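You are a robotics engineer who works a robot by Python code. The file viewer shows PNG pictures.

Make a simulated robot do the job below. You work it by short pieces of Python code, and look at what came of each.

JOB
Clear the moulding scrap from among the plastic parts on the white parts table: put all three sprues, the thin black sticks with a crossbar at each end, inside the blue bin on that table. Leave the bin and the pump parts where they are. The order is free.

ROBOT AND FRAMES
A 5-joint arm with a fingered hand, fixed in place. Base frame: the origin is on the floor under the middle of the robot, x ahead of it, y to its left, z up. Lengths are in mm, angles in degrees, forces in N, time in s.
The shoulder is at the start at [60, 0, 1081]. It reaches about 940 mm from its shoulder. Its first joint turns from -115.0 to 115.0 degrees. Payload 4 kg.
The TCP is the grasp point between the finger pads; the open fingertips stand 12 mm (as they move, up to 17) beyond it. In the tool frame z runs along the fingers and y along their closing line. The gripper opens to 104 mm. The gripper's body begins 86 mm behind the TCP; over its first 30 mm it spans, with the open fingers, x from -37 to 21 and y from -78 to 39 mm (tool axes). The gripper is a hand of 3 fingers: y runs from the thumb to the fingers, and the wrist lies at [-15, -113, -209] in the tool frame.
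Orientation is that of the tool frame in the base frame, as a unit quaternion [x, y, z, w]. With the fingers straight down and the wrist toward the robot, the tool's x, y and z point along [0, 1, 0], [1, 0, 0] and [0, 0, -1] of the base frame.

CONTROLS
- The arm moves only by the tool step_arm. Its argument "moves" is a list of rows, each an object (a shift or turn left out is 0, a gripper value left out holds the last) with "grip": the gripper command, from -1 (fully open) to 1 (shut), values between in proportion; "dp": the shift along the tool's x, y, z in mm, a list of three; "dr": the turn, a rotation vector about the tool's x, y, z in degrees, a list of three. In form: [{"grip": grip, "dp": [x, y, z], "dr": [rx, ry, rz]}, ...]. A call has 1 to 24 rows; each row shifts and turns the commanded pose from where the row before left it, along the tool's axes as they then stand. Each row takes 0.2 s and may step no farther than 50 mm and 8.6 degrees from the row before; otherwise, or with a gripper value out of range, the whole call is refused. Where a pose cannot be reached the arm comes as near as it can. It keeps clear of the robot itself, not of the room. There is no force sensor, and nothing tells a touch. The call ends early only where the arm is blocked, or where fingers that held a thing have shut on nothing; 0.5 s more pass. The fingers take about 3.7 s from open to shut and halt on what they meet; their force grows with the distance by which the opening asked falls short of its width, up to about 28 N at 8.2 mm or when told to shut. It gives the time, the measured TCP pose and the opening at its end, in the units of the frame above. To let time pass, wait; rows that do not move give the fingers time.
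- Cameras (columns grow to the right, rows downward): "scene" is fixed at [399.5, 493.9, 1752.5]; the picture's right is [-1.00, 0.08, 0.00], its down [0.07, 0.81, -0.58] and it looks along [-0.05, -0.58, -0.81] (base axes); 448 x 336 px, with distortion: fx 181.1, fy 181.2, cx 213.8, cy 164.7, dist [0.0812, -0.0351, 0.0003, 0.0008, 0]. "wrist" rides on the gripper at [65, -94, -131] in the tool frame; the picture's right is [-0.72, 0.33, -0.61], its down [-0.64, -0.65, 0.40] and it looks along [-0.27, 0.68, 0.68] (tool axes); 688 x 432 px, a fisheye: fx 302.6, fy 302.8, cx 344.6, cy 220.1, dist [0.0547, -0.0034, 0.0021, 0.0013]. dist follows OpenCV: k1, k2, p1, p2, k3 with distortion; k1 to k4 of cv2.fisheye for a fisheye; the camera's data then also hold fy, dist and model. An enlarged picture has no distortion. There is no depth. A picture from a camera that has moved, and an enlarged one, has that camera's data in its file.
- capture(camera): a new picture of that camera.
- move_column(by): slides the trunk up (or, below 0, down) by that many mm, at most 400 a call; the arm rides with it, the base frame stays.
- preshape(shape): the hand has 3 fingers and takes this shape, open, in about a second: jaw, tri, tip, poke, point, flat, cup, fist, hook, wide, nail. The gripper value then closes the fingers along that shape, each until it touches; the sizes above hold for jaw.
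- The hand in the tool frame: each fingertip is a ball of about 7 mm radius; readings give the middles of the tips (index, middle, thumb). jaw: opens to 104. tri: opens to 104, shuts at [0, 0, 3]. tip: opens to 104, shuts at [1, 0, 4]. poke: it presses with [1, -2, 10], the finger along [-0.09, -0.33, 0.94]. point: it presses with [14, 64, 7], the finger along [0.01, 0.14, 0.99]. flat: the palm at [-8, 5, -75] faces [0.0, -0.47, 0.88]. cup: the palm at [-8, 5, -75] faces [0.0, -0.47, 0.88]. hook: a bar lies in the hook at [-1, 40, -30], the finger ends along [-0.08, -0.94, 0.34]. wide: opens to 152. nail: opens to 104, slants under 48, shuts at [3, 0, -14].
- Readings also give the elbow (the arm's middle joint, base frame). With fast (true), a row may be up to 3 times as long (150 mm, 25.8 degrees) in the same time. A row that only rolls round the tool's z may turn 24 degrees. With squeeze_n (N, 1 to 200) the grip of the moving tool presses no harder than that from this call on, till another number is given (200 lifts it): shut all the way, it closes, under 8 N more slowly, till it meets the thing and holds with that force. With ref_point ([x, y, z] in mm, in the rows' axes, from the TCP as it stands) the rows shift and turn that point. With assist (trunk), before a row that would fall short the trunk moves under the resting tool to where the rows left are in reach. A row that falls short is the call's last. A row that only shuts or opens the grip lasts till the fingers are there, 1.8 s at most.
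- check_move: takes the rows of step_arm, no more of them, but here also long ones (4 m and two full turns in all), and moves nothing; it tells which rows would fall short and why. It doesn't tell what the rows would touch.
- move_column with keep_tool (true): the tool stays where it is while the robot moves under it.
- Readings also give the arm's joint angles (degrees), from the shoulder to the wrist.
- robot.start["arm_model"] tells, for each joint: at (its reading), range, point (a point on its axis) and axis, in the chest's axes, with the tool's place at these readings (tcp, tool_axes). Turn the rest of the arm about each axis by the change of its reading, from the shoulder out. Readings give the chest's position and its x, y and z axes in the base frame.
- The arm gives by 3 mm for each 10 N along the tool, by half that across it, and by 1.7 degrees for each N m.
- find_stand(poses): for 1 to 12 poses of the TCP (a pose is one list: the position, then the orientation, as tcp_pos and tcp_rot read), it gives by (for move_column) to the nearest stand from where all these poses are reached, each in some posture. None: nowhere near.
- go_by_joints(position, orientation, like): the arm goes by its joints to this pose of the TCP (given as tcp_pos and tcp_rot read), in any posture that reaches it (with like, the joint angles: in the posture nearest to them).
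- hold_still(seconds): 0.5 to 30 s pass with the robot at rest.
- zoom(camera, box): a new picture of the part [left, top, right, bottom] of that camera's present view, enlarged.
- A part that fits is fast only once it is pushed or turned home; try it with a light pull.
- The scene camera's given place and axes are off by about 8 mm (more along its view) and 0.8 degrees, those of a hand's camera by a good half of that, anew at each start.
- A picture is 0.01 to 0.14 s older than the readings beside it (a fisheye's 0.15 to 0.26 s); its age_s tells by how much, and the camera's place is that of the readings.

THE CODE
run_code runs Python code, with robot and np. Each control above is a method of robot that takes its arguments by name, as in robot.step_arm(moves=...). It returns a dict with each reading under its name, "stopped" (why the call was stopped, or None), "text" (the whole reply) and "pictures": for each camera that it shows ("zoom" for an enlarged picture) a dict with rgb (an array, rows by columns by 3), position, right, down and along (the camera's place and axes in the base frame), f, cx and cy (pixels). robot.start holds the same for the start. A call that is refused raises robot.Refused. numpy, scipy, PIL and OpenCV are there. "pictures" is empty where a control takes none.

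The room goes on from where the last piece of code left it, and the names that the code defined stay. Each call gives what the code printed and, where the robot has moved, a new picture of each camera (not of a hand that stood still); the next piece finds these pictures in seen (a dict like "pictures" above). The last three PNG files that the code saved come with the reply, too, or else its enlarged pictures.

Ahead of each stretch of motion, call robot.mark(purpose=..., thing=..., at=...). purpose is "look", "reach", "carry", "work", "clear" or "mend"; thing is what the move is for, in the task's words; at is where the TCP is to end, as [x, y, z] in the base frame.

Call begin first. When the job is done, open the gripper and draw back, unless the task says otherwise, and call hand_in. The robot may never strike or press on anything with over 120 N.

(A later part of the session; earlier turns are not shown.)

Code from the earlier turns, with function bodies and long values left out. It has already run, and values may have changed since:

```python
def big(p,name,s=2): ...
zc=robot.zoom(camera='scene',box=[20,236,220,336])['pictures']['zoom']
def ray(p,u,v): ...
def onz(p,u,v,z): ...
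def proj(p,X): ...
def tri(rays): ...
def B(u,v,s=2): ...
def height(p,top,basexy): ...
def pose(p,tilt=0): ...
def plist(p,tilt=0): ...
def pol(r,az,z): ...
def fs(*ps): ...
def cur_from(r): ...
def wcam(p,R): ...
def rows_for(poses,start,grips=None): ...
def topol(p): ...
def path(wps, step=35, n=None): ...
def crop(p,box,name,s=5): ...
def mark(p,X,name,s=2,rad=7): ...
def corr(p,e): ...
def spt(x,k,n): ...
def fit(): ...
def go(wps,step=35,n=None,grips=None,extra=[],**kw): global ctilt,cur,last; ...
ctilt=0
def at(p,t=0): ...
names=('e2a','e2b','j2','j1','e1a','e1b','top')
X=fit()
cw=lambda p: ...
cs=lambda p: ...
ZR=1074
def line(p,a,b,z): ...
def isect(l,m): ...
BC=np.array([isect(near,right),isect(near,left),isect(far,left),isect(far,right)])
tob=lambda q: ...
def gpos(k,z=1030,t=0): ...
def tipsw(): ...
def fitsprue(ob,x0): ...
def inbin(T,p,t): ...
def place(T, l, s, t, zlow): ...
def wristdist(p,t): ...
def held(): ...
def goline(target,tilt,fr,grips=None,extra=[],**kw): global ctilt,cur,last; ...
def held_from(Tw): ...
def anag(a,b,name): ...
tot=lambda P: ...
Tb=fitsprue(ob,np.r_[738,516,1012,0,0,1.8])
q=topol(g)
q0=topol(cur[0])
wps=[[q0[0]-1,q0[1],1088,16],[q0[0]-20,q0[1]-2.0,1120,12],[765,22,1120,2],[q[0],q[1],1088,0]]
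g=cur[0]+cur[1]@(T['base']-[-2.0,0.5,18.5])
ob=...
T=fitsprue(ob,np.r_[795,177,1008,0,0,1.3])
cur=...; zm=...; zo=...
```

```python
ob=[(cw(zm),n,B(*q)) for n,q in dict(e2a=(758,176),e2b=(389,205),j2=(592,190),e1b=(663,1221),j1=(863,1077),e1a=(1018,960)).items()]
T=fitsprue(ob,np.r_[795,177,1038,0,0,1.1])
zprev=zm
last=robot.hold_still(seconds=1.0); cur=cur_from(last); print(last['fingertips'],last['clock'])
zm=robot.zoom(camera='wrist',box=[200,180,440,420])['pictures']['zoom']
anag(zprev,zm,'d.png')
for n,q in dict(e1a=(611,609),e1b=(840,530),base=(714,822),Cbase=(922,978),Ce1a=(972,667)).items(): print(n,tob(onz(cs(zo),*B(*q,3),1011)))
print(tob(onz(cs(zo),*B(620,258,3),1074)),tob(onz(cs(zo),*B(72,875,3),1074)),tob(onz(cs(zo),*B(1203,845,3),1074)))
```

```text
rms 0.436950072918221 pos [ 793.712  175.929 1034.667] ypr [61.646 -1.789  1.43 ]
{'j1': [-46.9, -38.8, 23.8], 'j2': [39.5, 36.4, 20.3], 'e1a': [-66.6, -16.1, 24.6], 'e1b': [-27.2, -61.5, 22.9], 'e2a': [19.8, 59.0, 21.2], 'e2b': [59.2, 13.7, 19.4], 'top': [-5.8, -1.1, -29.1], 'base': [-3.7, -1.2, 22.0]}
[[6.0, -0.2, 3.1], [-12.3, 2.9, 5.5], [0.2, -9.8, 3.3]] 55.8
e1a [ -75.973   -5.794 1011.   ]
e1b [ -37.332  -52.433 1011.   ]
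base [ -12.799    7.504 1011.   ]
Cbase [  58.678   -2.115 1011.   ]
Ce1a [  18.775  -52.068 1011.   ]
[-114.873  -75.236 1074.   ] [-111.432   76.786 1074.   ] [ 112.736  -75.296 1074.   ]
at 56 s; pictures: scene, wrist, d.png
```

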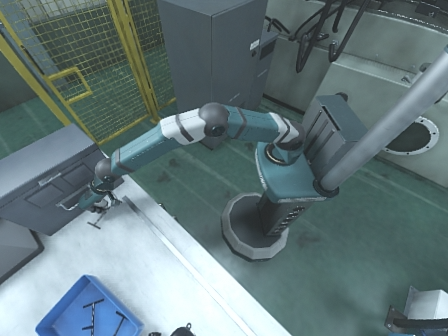

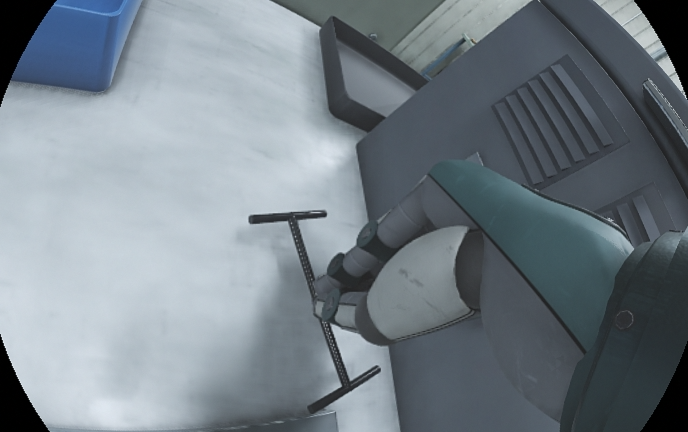

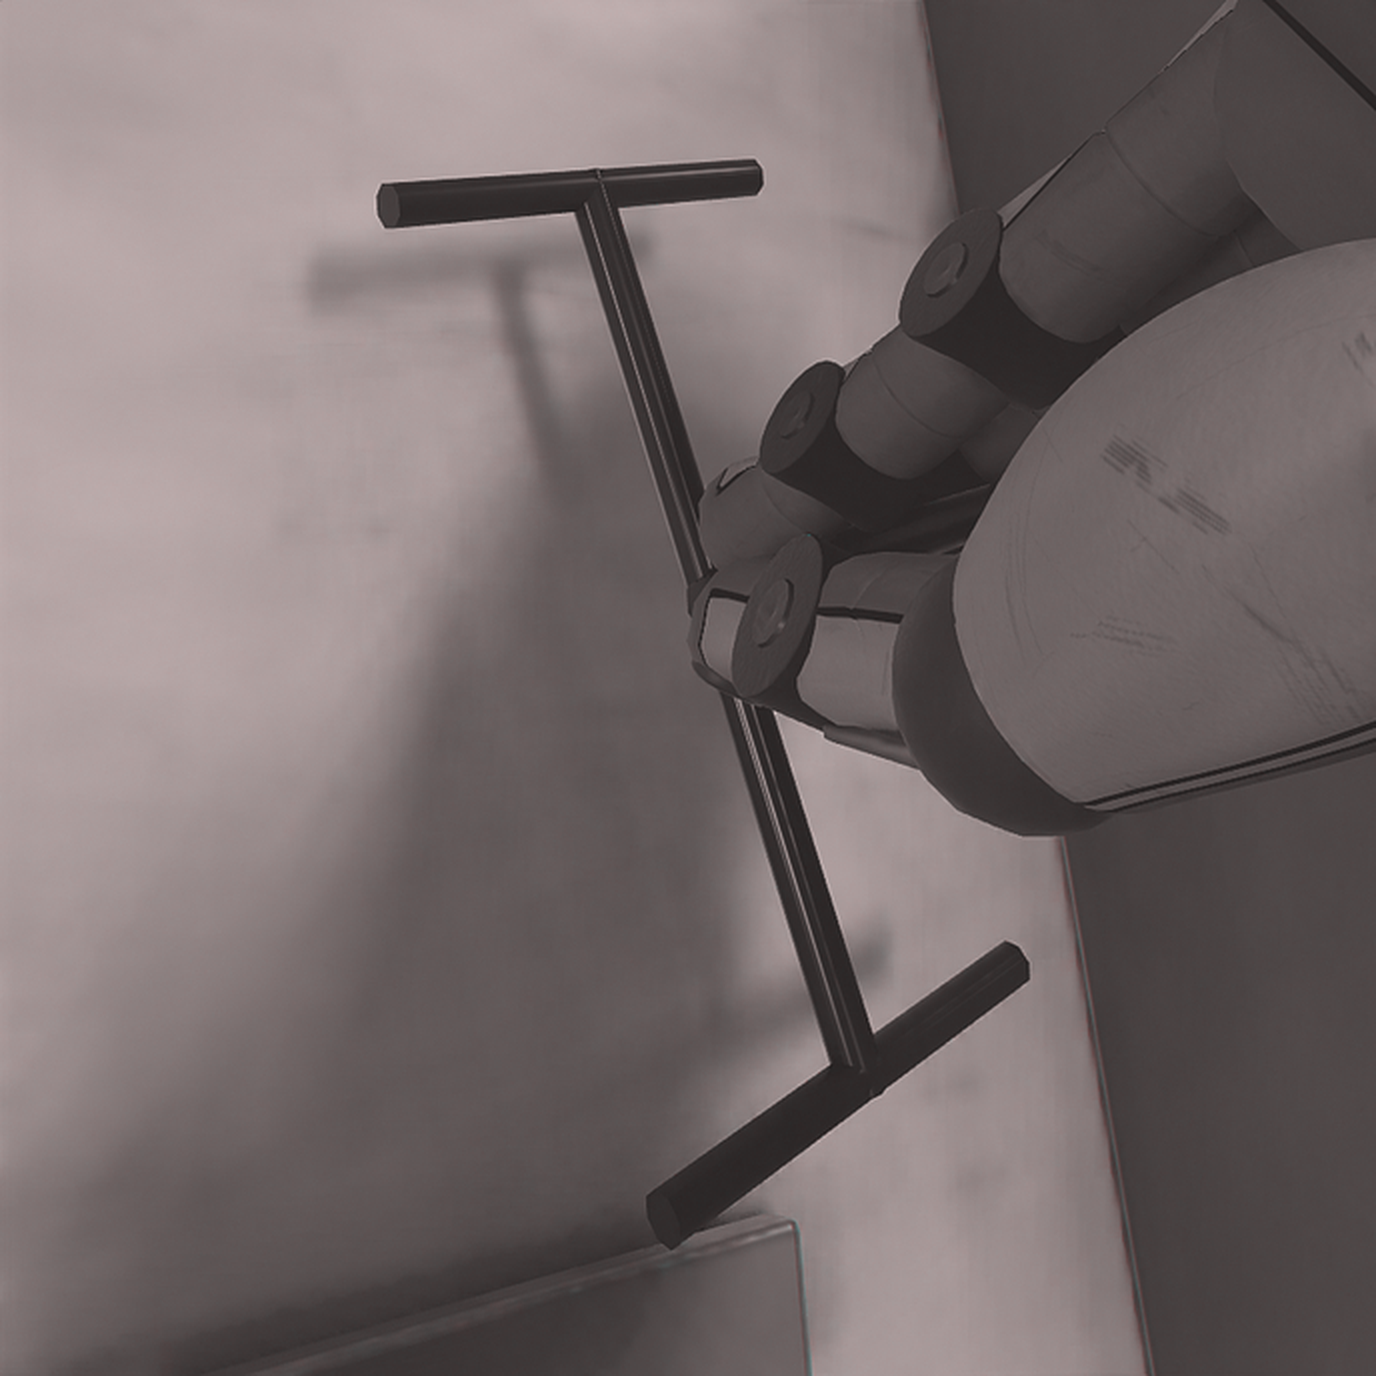

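```python
pA=place(T,-47,-1,19,1014); q=topol(pA); print(pA,q,wristdist(pA,19),wristdist(pA+[0,0,72],19),{n:v.round().tolist() for n,v in inbin(T,pA,19).items() if n[0]=='e'})
wps=[[754,16.5,1105,2],[785,26,1140,9],[q[0],q[1],1130,19]]
for p,R in path([[*topol(cur[0]),ctilt]]+wps,27):
    E=[p+R@v for v in T.values()]; print(p.round(),round(min(e[2] for e in E)),round(min(tot(e)[1] for e in E)),round(max(tob(e)[1] for e in E)),round(max(tob(e)[0] for e in E)))
robot.mark(purpose='carry',thing='third sprue',at=[float(v) for v in pA])
go(wps,27)
zm=robot.zoom(camera='wrist',box=[150,150,440,432])['pictures']['zoom']
mark(cw(zm),np.vstack([held(),np.c_[BC,[ZR]*4]]),'zm.png',rad=2.5)
```

```text
[ 762.548  490.558 1055.643] [ 856.31    34.918 1055.643] 681.4475540985584 683.7225065011246 {'e1a': [-102.0, -34.0, 1027.0], 'e1b': [-51.0, -62.0, 1014.0], 'e2a': [-43.0, 60.0, 1055.0], 'e2b': [8.0, 32.0, 1042.0]}
[ 792.  186. 1068.] 1043 47 -172 -213
[ 788.  198. 1088.] 1063 57 -164 -203
[ 784.  214. 1104.] 1079 70 -153 -188
[ 779.  233. 1115.] 1089 86 -140 -172
[ 776.  256. 1124.] 1096 103 -122 -154
[ 773.  282. 1131.] 1103 122 -103 -135
[ 770.  309. 1137.] 1107 141 -83 -115
[ 767.  334. 1140.] 1108 160 -63 -96
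[ 764.  358. 1140.] 1107 177 -45 -78
[ 763.  382. 1140.] 1105 194 -27 -61
[ 762.  407. 1139.] 1103 211 -7 -45
[ 761.  432. 1138.] 1100 228 13 -28
[ 762.  457. 1135.] 1096 245 33 -12
[ 762.  479. 1132.] 1091 260 51 1
[ 763.  491. 1130.] 1088 267 60 8
rows 15 stopped None tcp [ 763.1  490.8 1132.8] err [0.552 0.242 2.8  ] rot err [-0.367  0.097  0.246] w 0.2 [[6.0, -0.2, 3.1], [-12.3, 2.9, 5.5], [0.2, -9.8, 3.3]] [-33.9, 66.5, 0.0, 35.8, 0.0, 21.3, 0.2] [0.5, 1.0, 1230.9]
at 59 s; pictures: scene, wrist, zm.png
```

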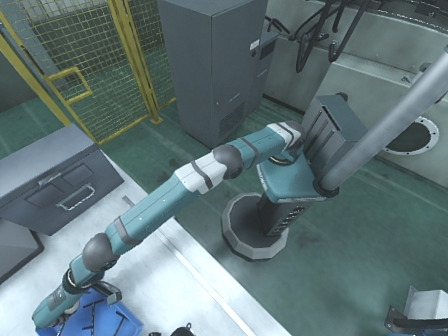

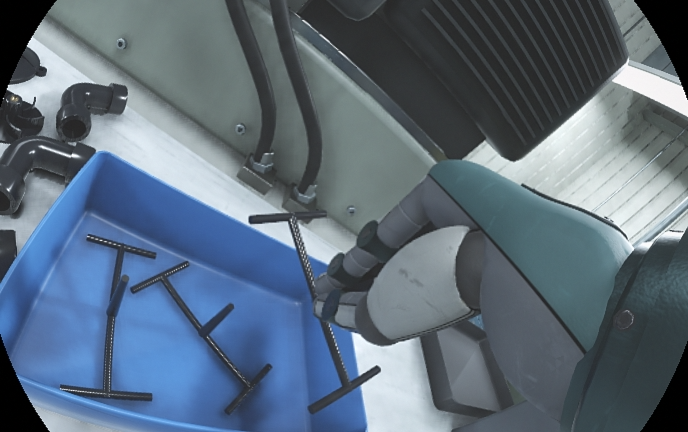

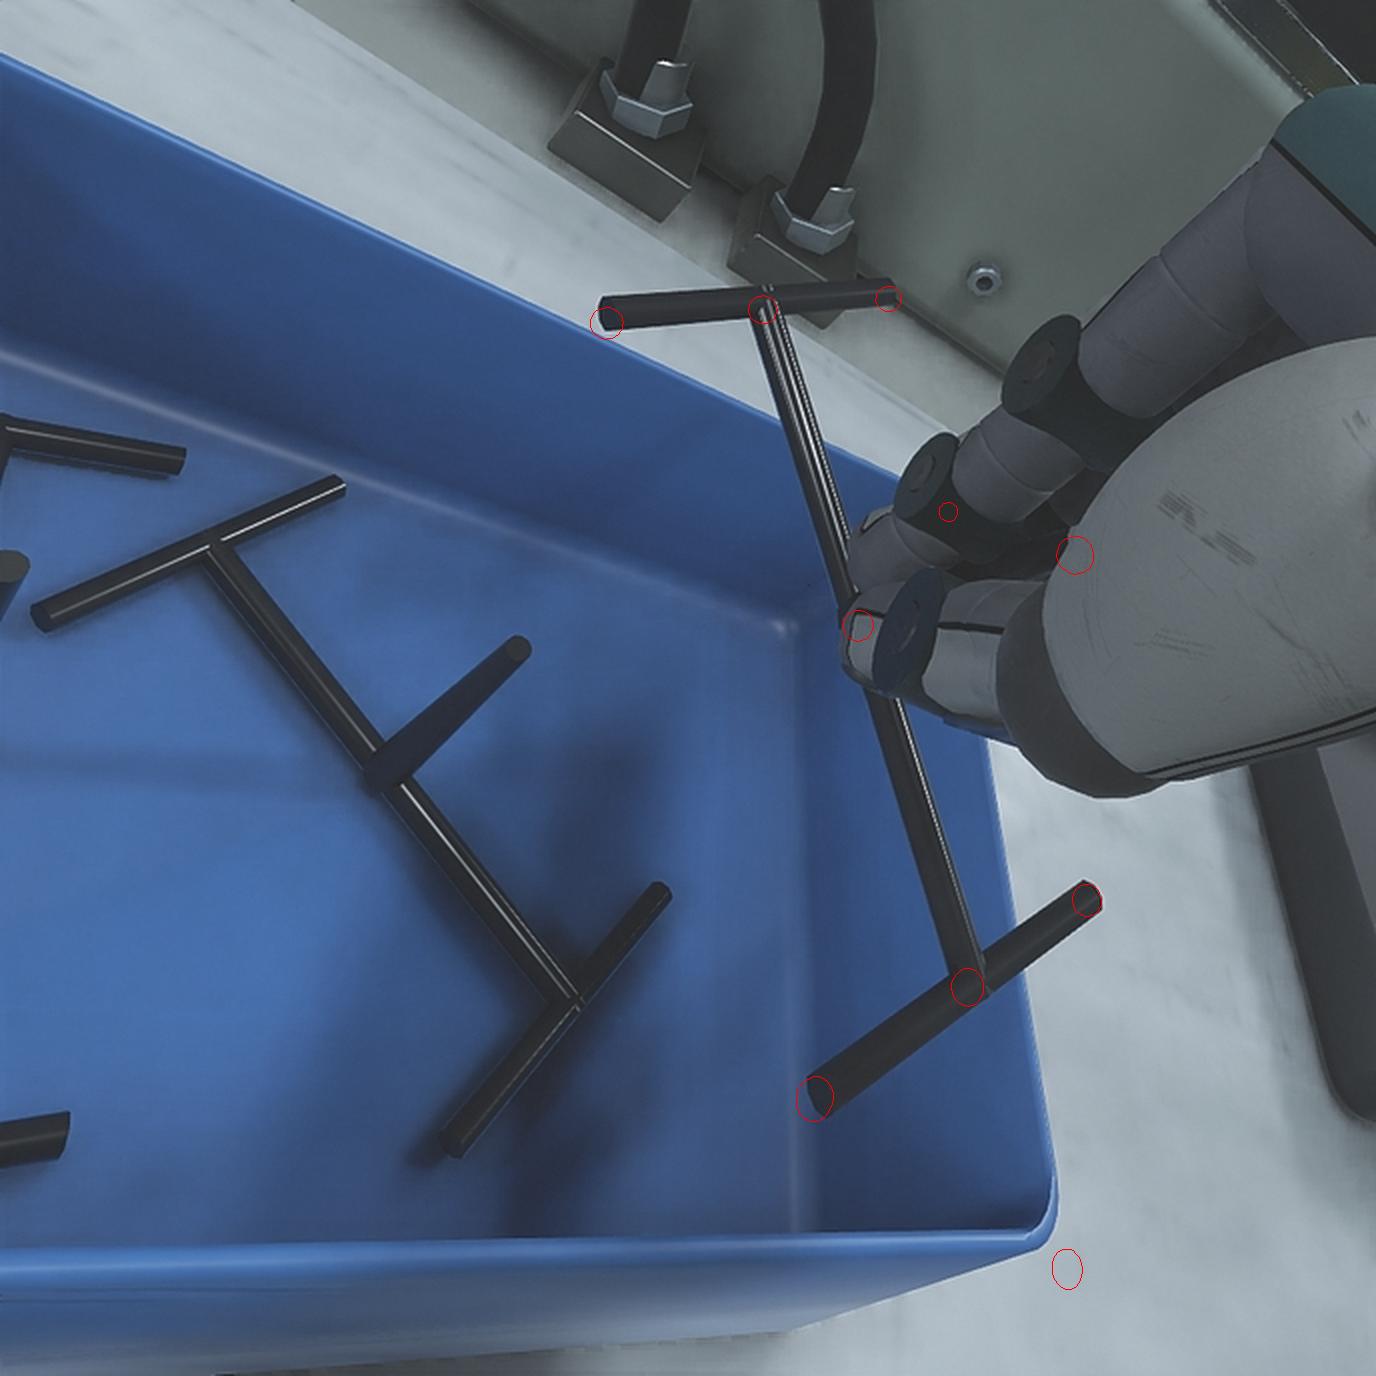

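```python
p=cw(zm)
nearS=np.mean([tob(onz(p,*B(*q),1074))[1] for q in ((500,1238),(950,1232))]); rightL=np.mean([tob(onz(p,*B(*q),1074))[0] for q in ((1040,1130),(990,780))]); farS=np.mean([tob(onz(p,*B(*q),1074))[1] for q in ((300,202),(700,392))])
print(nearS,rightL,farS)
ob=[(p,n,B(*q)) for n,q in dict(e2a=(893,291),e2b=(607,313),j2=(764,302),e1b=(820,1096),j1=(973,984),e1a=(1094,894)).items()]
T=fitsprue(ob,np.r_[770,492,1110,0,-0.2,1.4])
pA=place(T,rightL+66,(nearS+farS)/2-0.5,19,1014)
E=inbin(T,pA,19); print(pA,{n:v.round().tolist() for n,v in E.items()})
m=min(E['e1a'][0]-rightL,E['e1b'][1]-nearS,farS-E['e2a'][1]); print('margin',m)
if m>8:
    goline(pA,19,[6,12,16,16,14,9,4])
    robot.mark(purpose='clear',thing='third sprue, in the bin',at=[690,450,1190])
    last=robot.step_arm(moves=[{'grip':0.45}]); cur=cur_from(last); print(last['grip_width'],cur[0])
    zm=robot.zoom(camera='wrist',box=[150,130,450,432])['pictures']['zoom']; big(zm,'zm.png')
```

```text
-72.7877106827518 -115.40646690919445 79.01163247612405
rms 0.4490388866007903 pos [ 769.289  491.537 1113.795] ypr [ 84.828 -14.235 -13.417]
{'j1': [-46.1, -38.6, 21.4], 'j2': [40.4, 36.5, 18.2], 'e1a': [-65.8, -15.9, 22.1], 'e1b': [-26.5, -61.3, 20.6], 'e2a': [20.7, 59.2, 18.9], 'e2b': [60.0, 13.8, 17.4], 'top': [-4.8, -1.0, -31.4], 'base': [-2.9, -1.1, 19.8]}
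[ 767.582  491.647 1053.443] {'j1': [-79.0, -44.0, 1021.0], 'j2': [-20.0, 50.0, 1048.0], 'e1a': [-105.0, -30.0, 1027.0], 'e1b': [-54.0, -59.0, 1014.0], 'e2a': [-45.0, 64.0, 1055.0], 'e2b': [6.0, 35.0, 1041.0], 'top': [-46.0, -14.0, 1083.0], 'base': [-49.0, 3.0, 1034.0]}
margin 10.68470559325607
stopped None t 61.0 tcp [ 768.8  489.5 1051.9] err [ 1.218 -2.147 -1.543] rot err [ 0.301 -0.072  0.036] w 0.2 [[6.0, -0.2, 3.1], [-12.3, 2.9, 5.5], [0.2, -9.8, 3.3]]
27.6 [ 768.5  490.1 1052.5]
at 62 s; pictures: scene, wrist, zm.png
```

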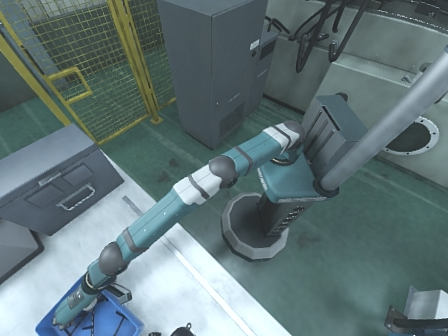

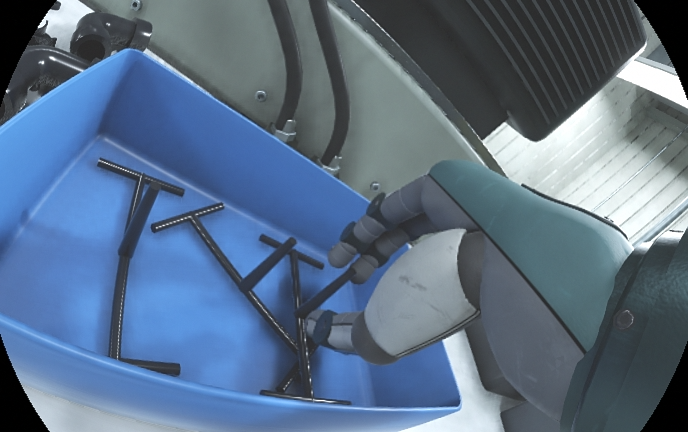

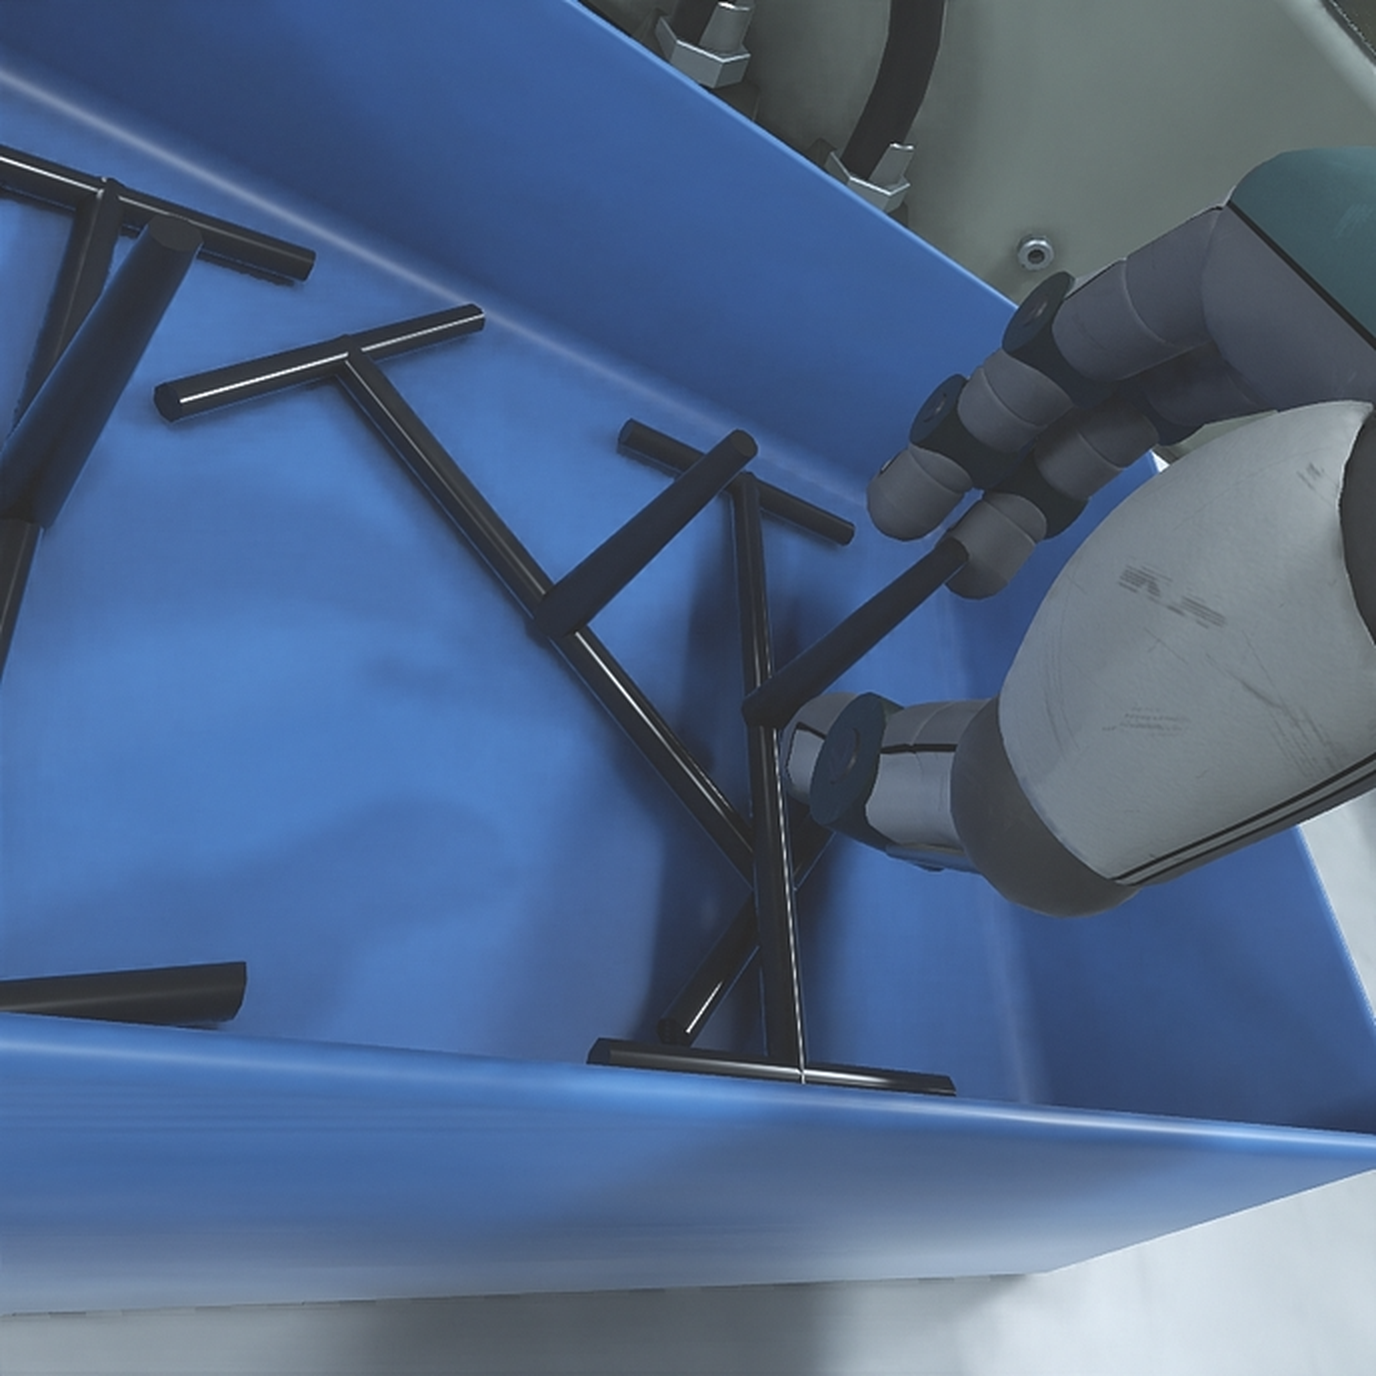

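```python
q0=topol(cur[0]); end=[715,q0[1],1205,5]
robot.mark(purpose='clear',thing='sprues in the blue bin',at=[float(v) for v in pol(*end[:3])])
go([[q0[0]-1,q0[1],1095,19],[q0[0]-28,q0[1],1148,16],end],21,grips=lambda n:[None]*3+[-1.0]*(n-3))
zm=robot.zoom(camera='wrist',box=[100,70,400,310])['pictures']['zoom']; mark(cw(zm),np.c_[BC,[ZR]*4],'zm.png',rad=2.5)
zc2=robot.zoom(camera='scene',box=[20,236,220,336])['pictures']['zoom']; anag(zc,zc2,'d.png')
```

```text
rows 13 stopped None tcp [ 645.8  405.6 1203.1] err [-2.671 -1.491 -1.9  ] rot err [-0.343 -0.236 -0.371] w 96.4 [[6.4, 59.1, 3.4], [-10.9, 59.5, 4.4], [-0.1, -59.7, 1.7]] [-33.5, 36.5, 0.0, 72.5, 0.0, 28.7, -0.5] [0.5, 0.9, 1230.9]
at 67 s; pictures: scene, wrist, zm.png, d.png
```

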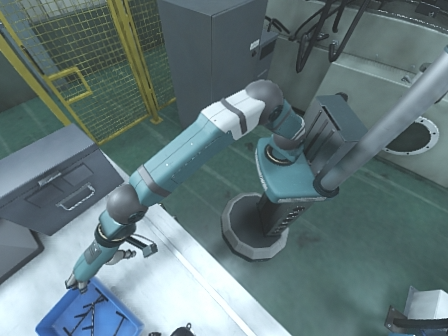

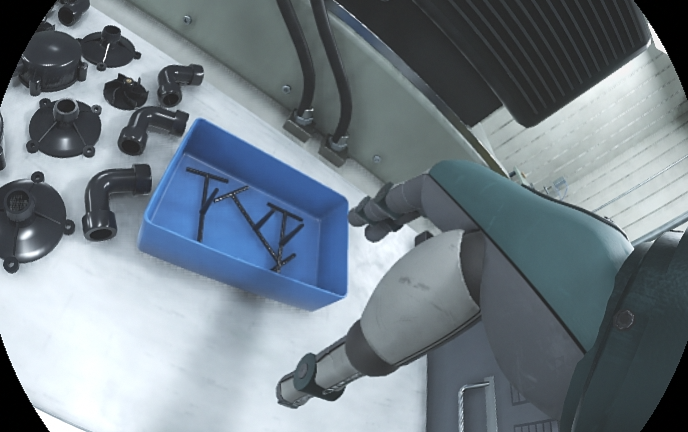

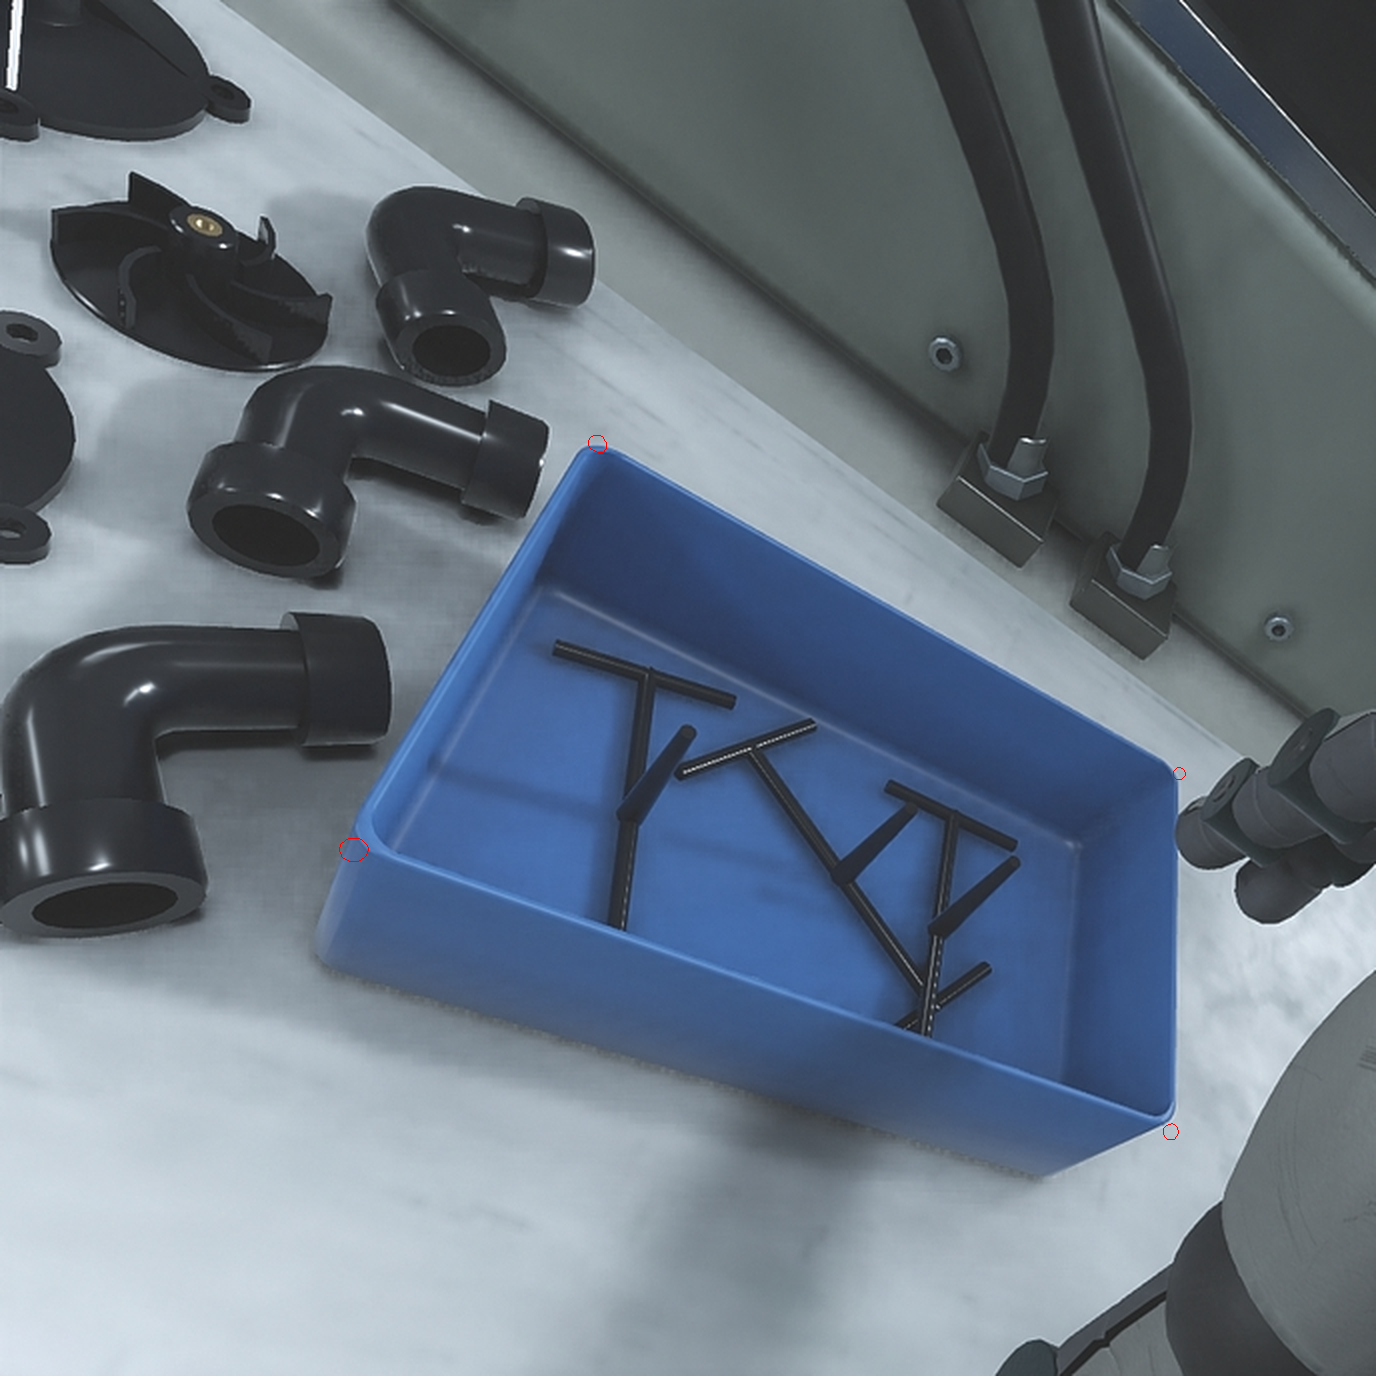

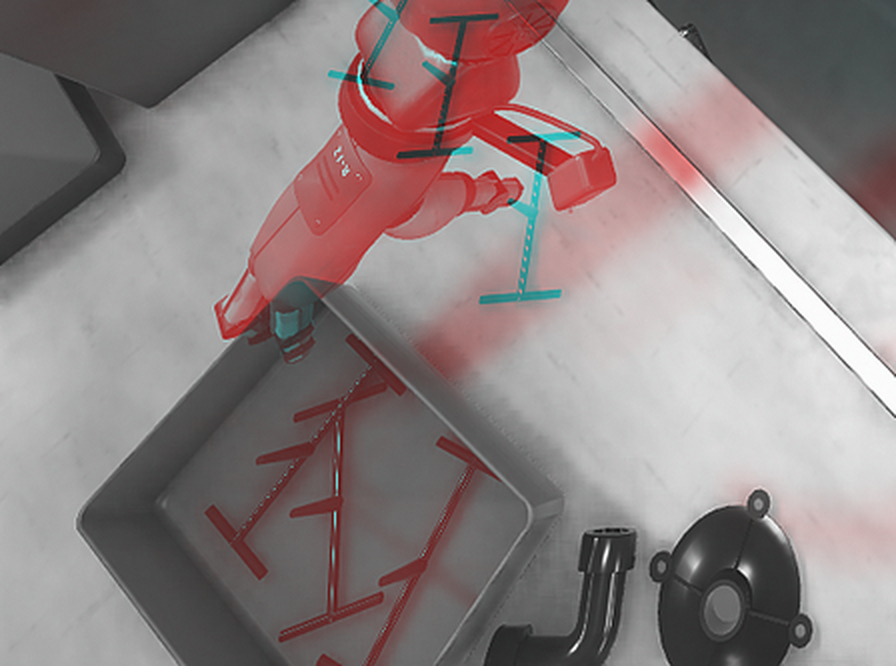

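Request:
hand_in()

```text
Handed in.
```

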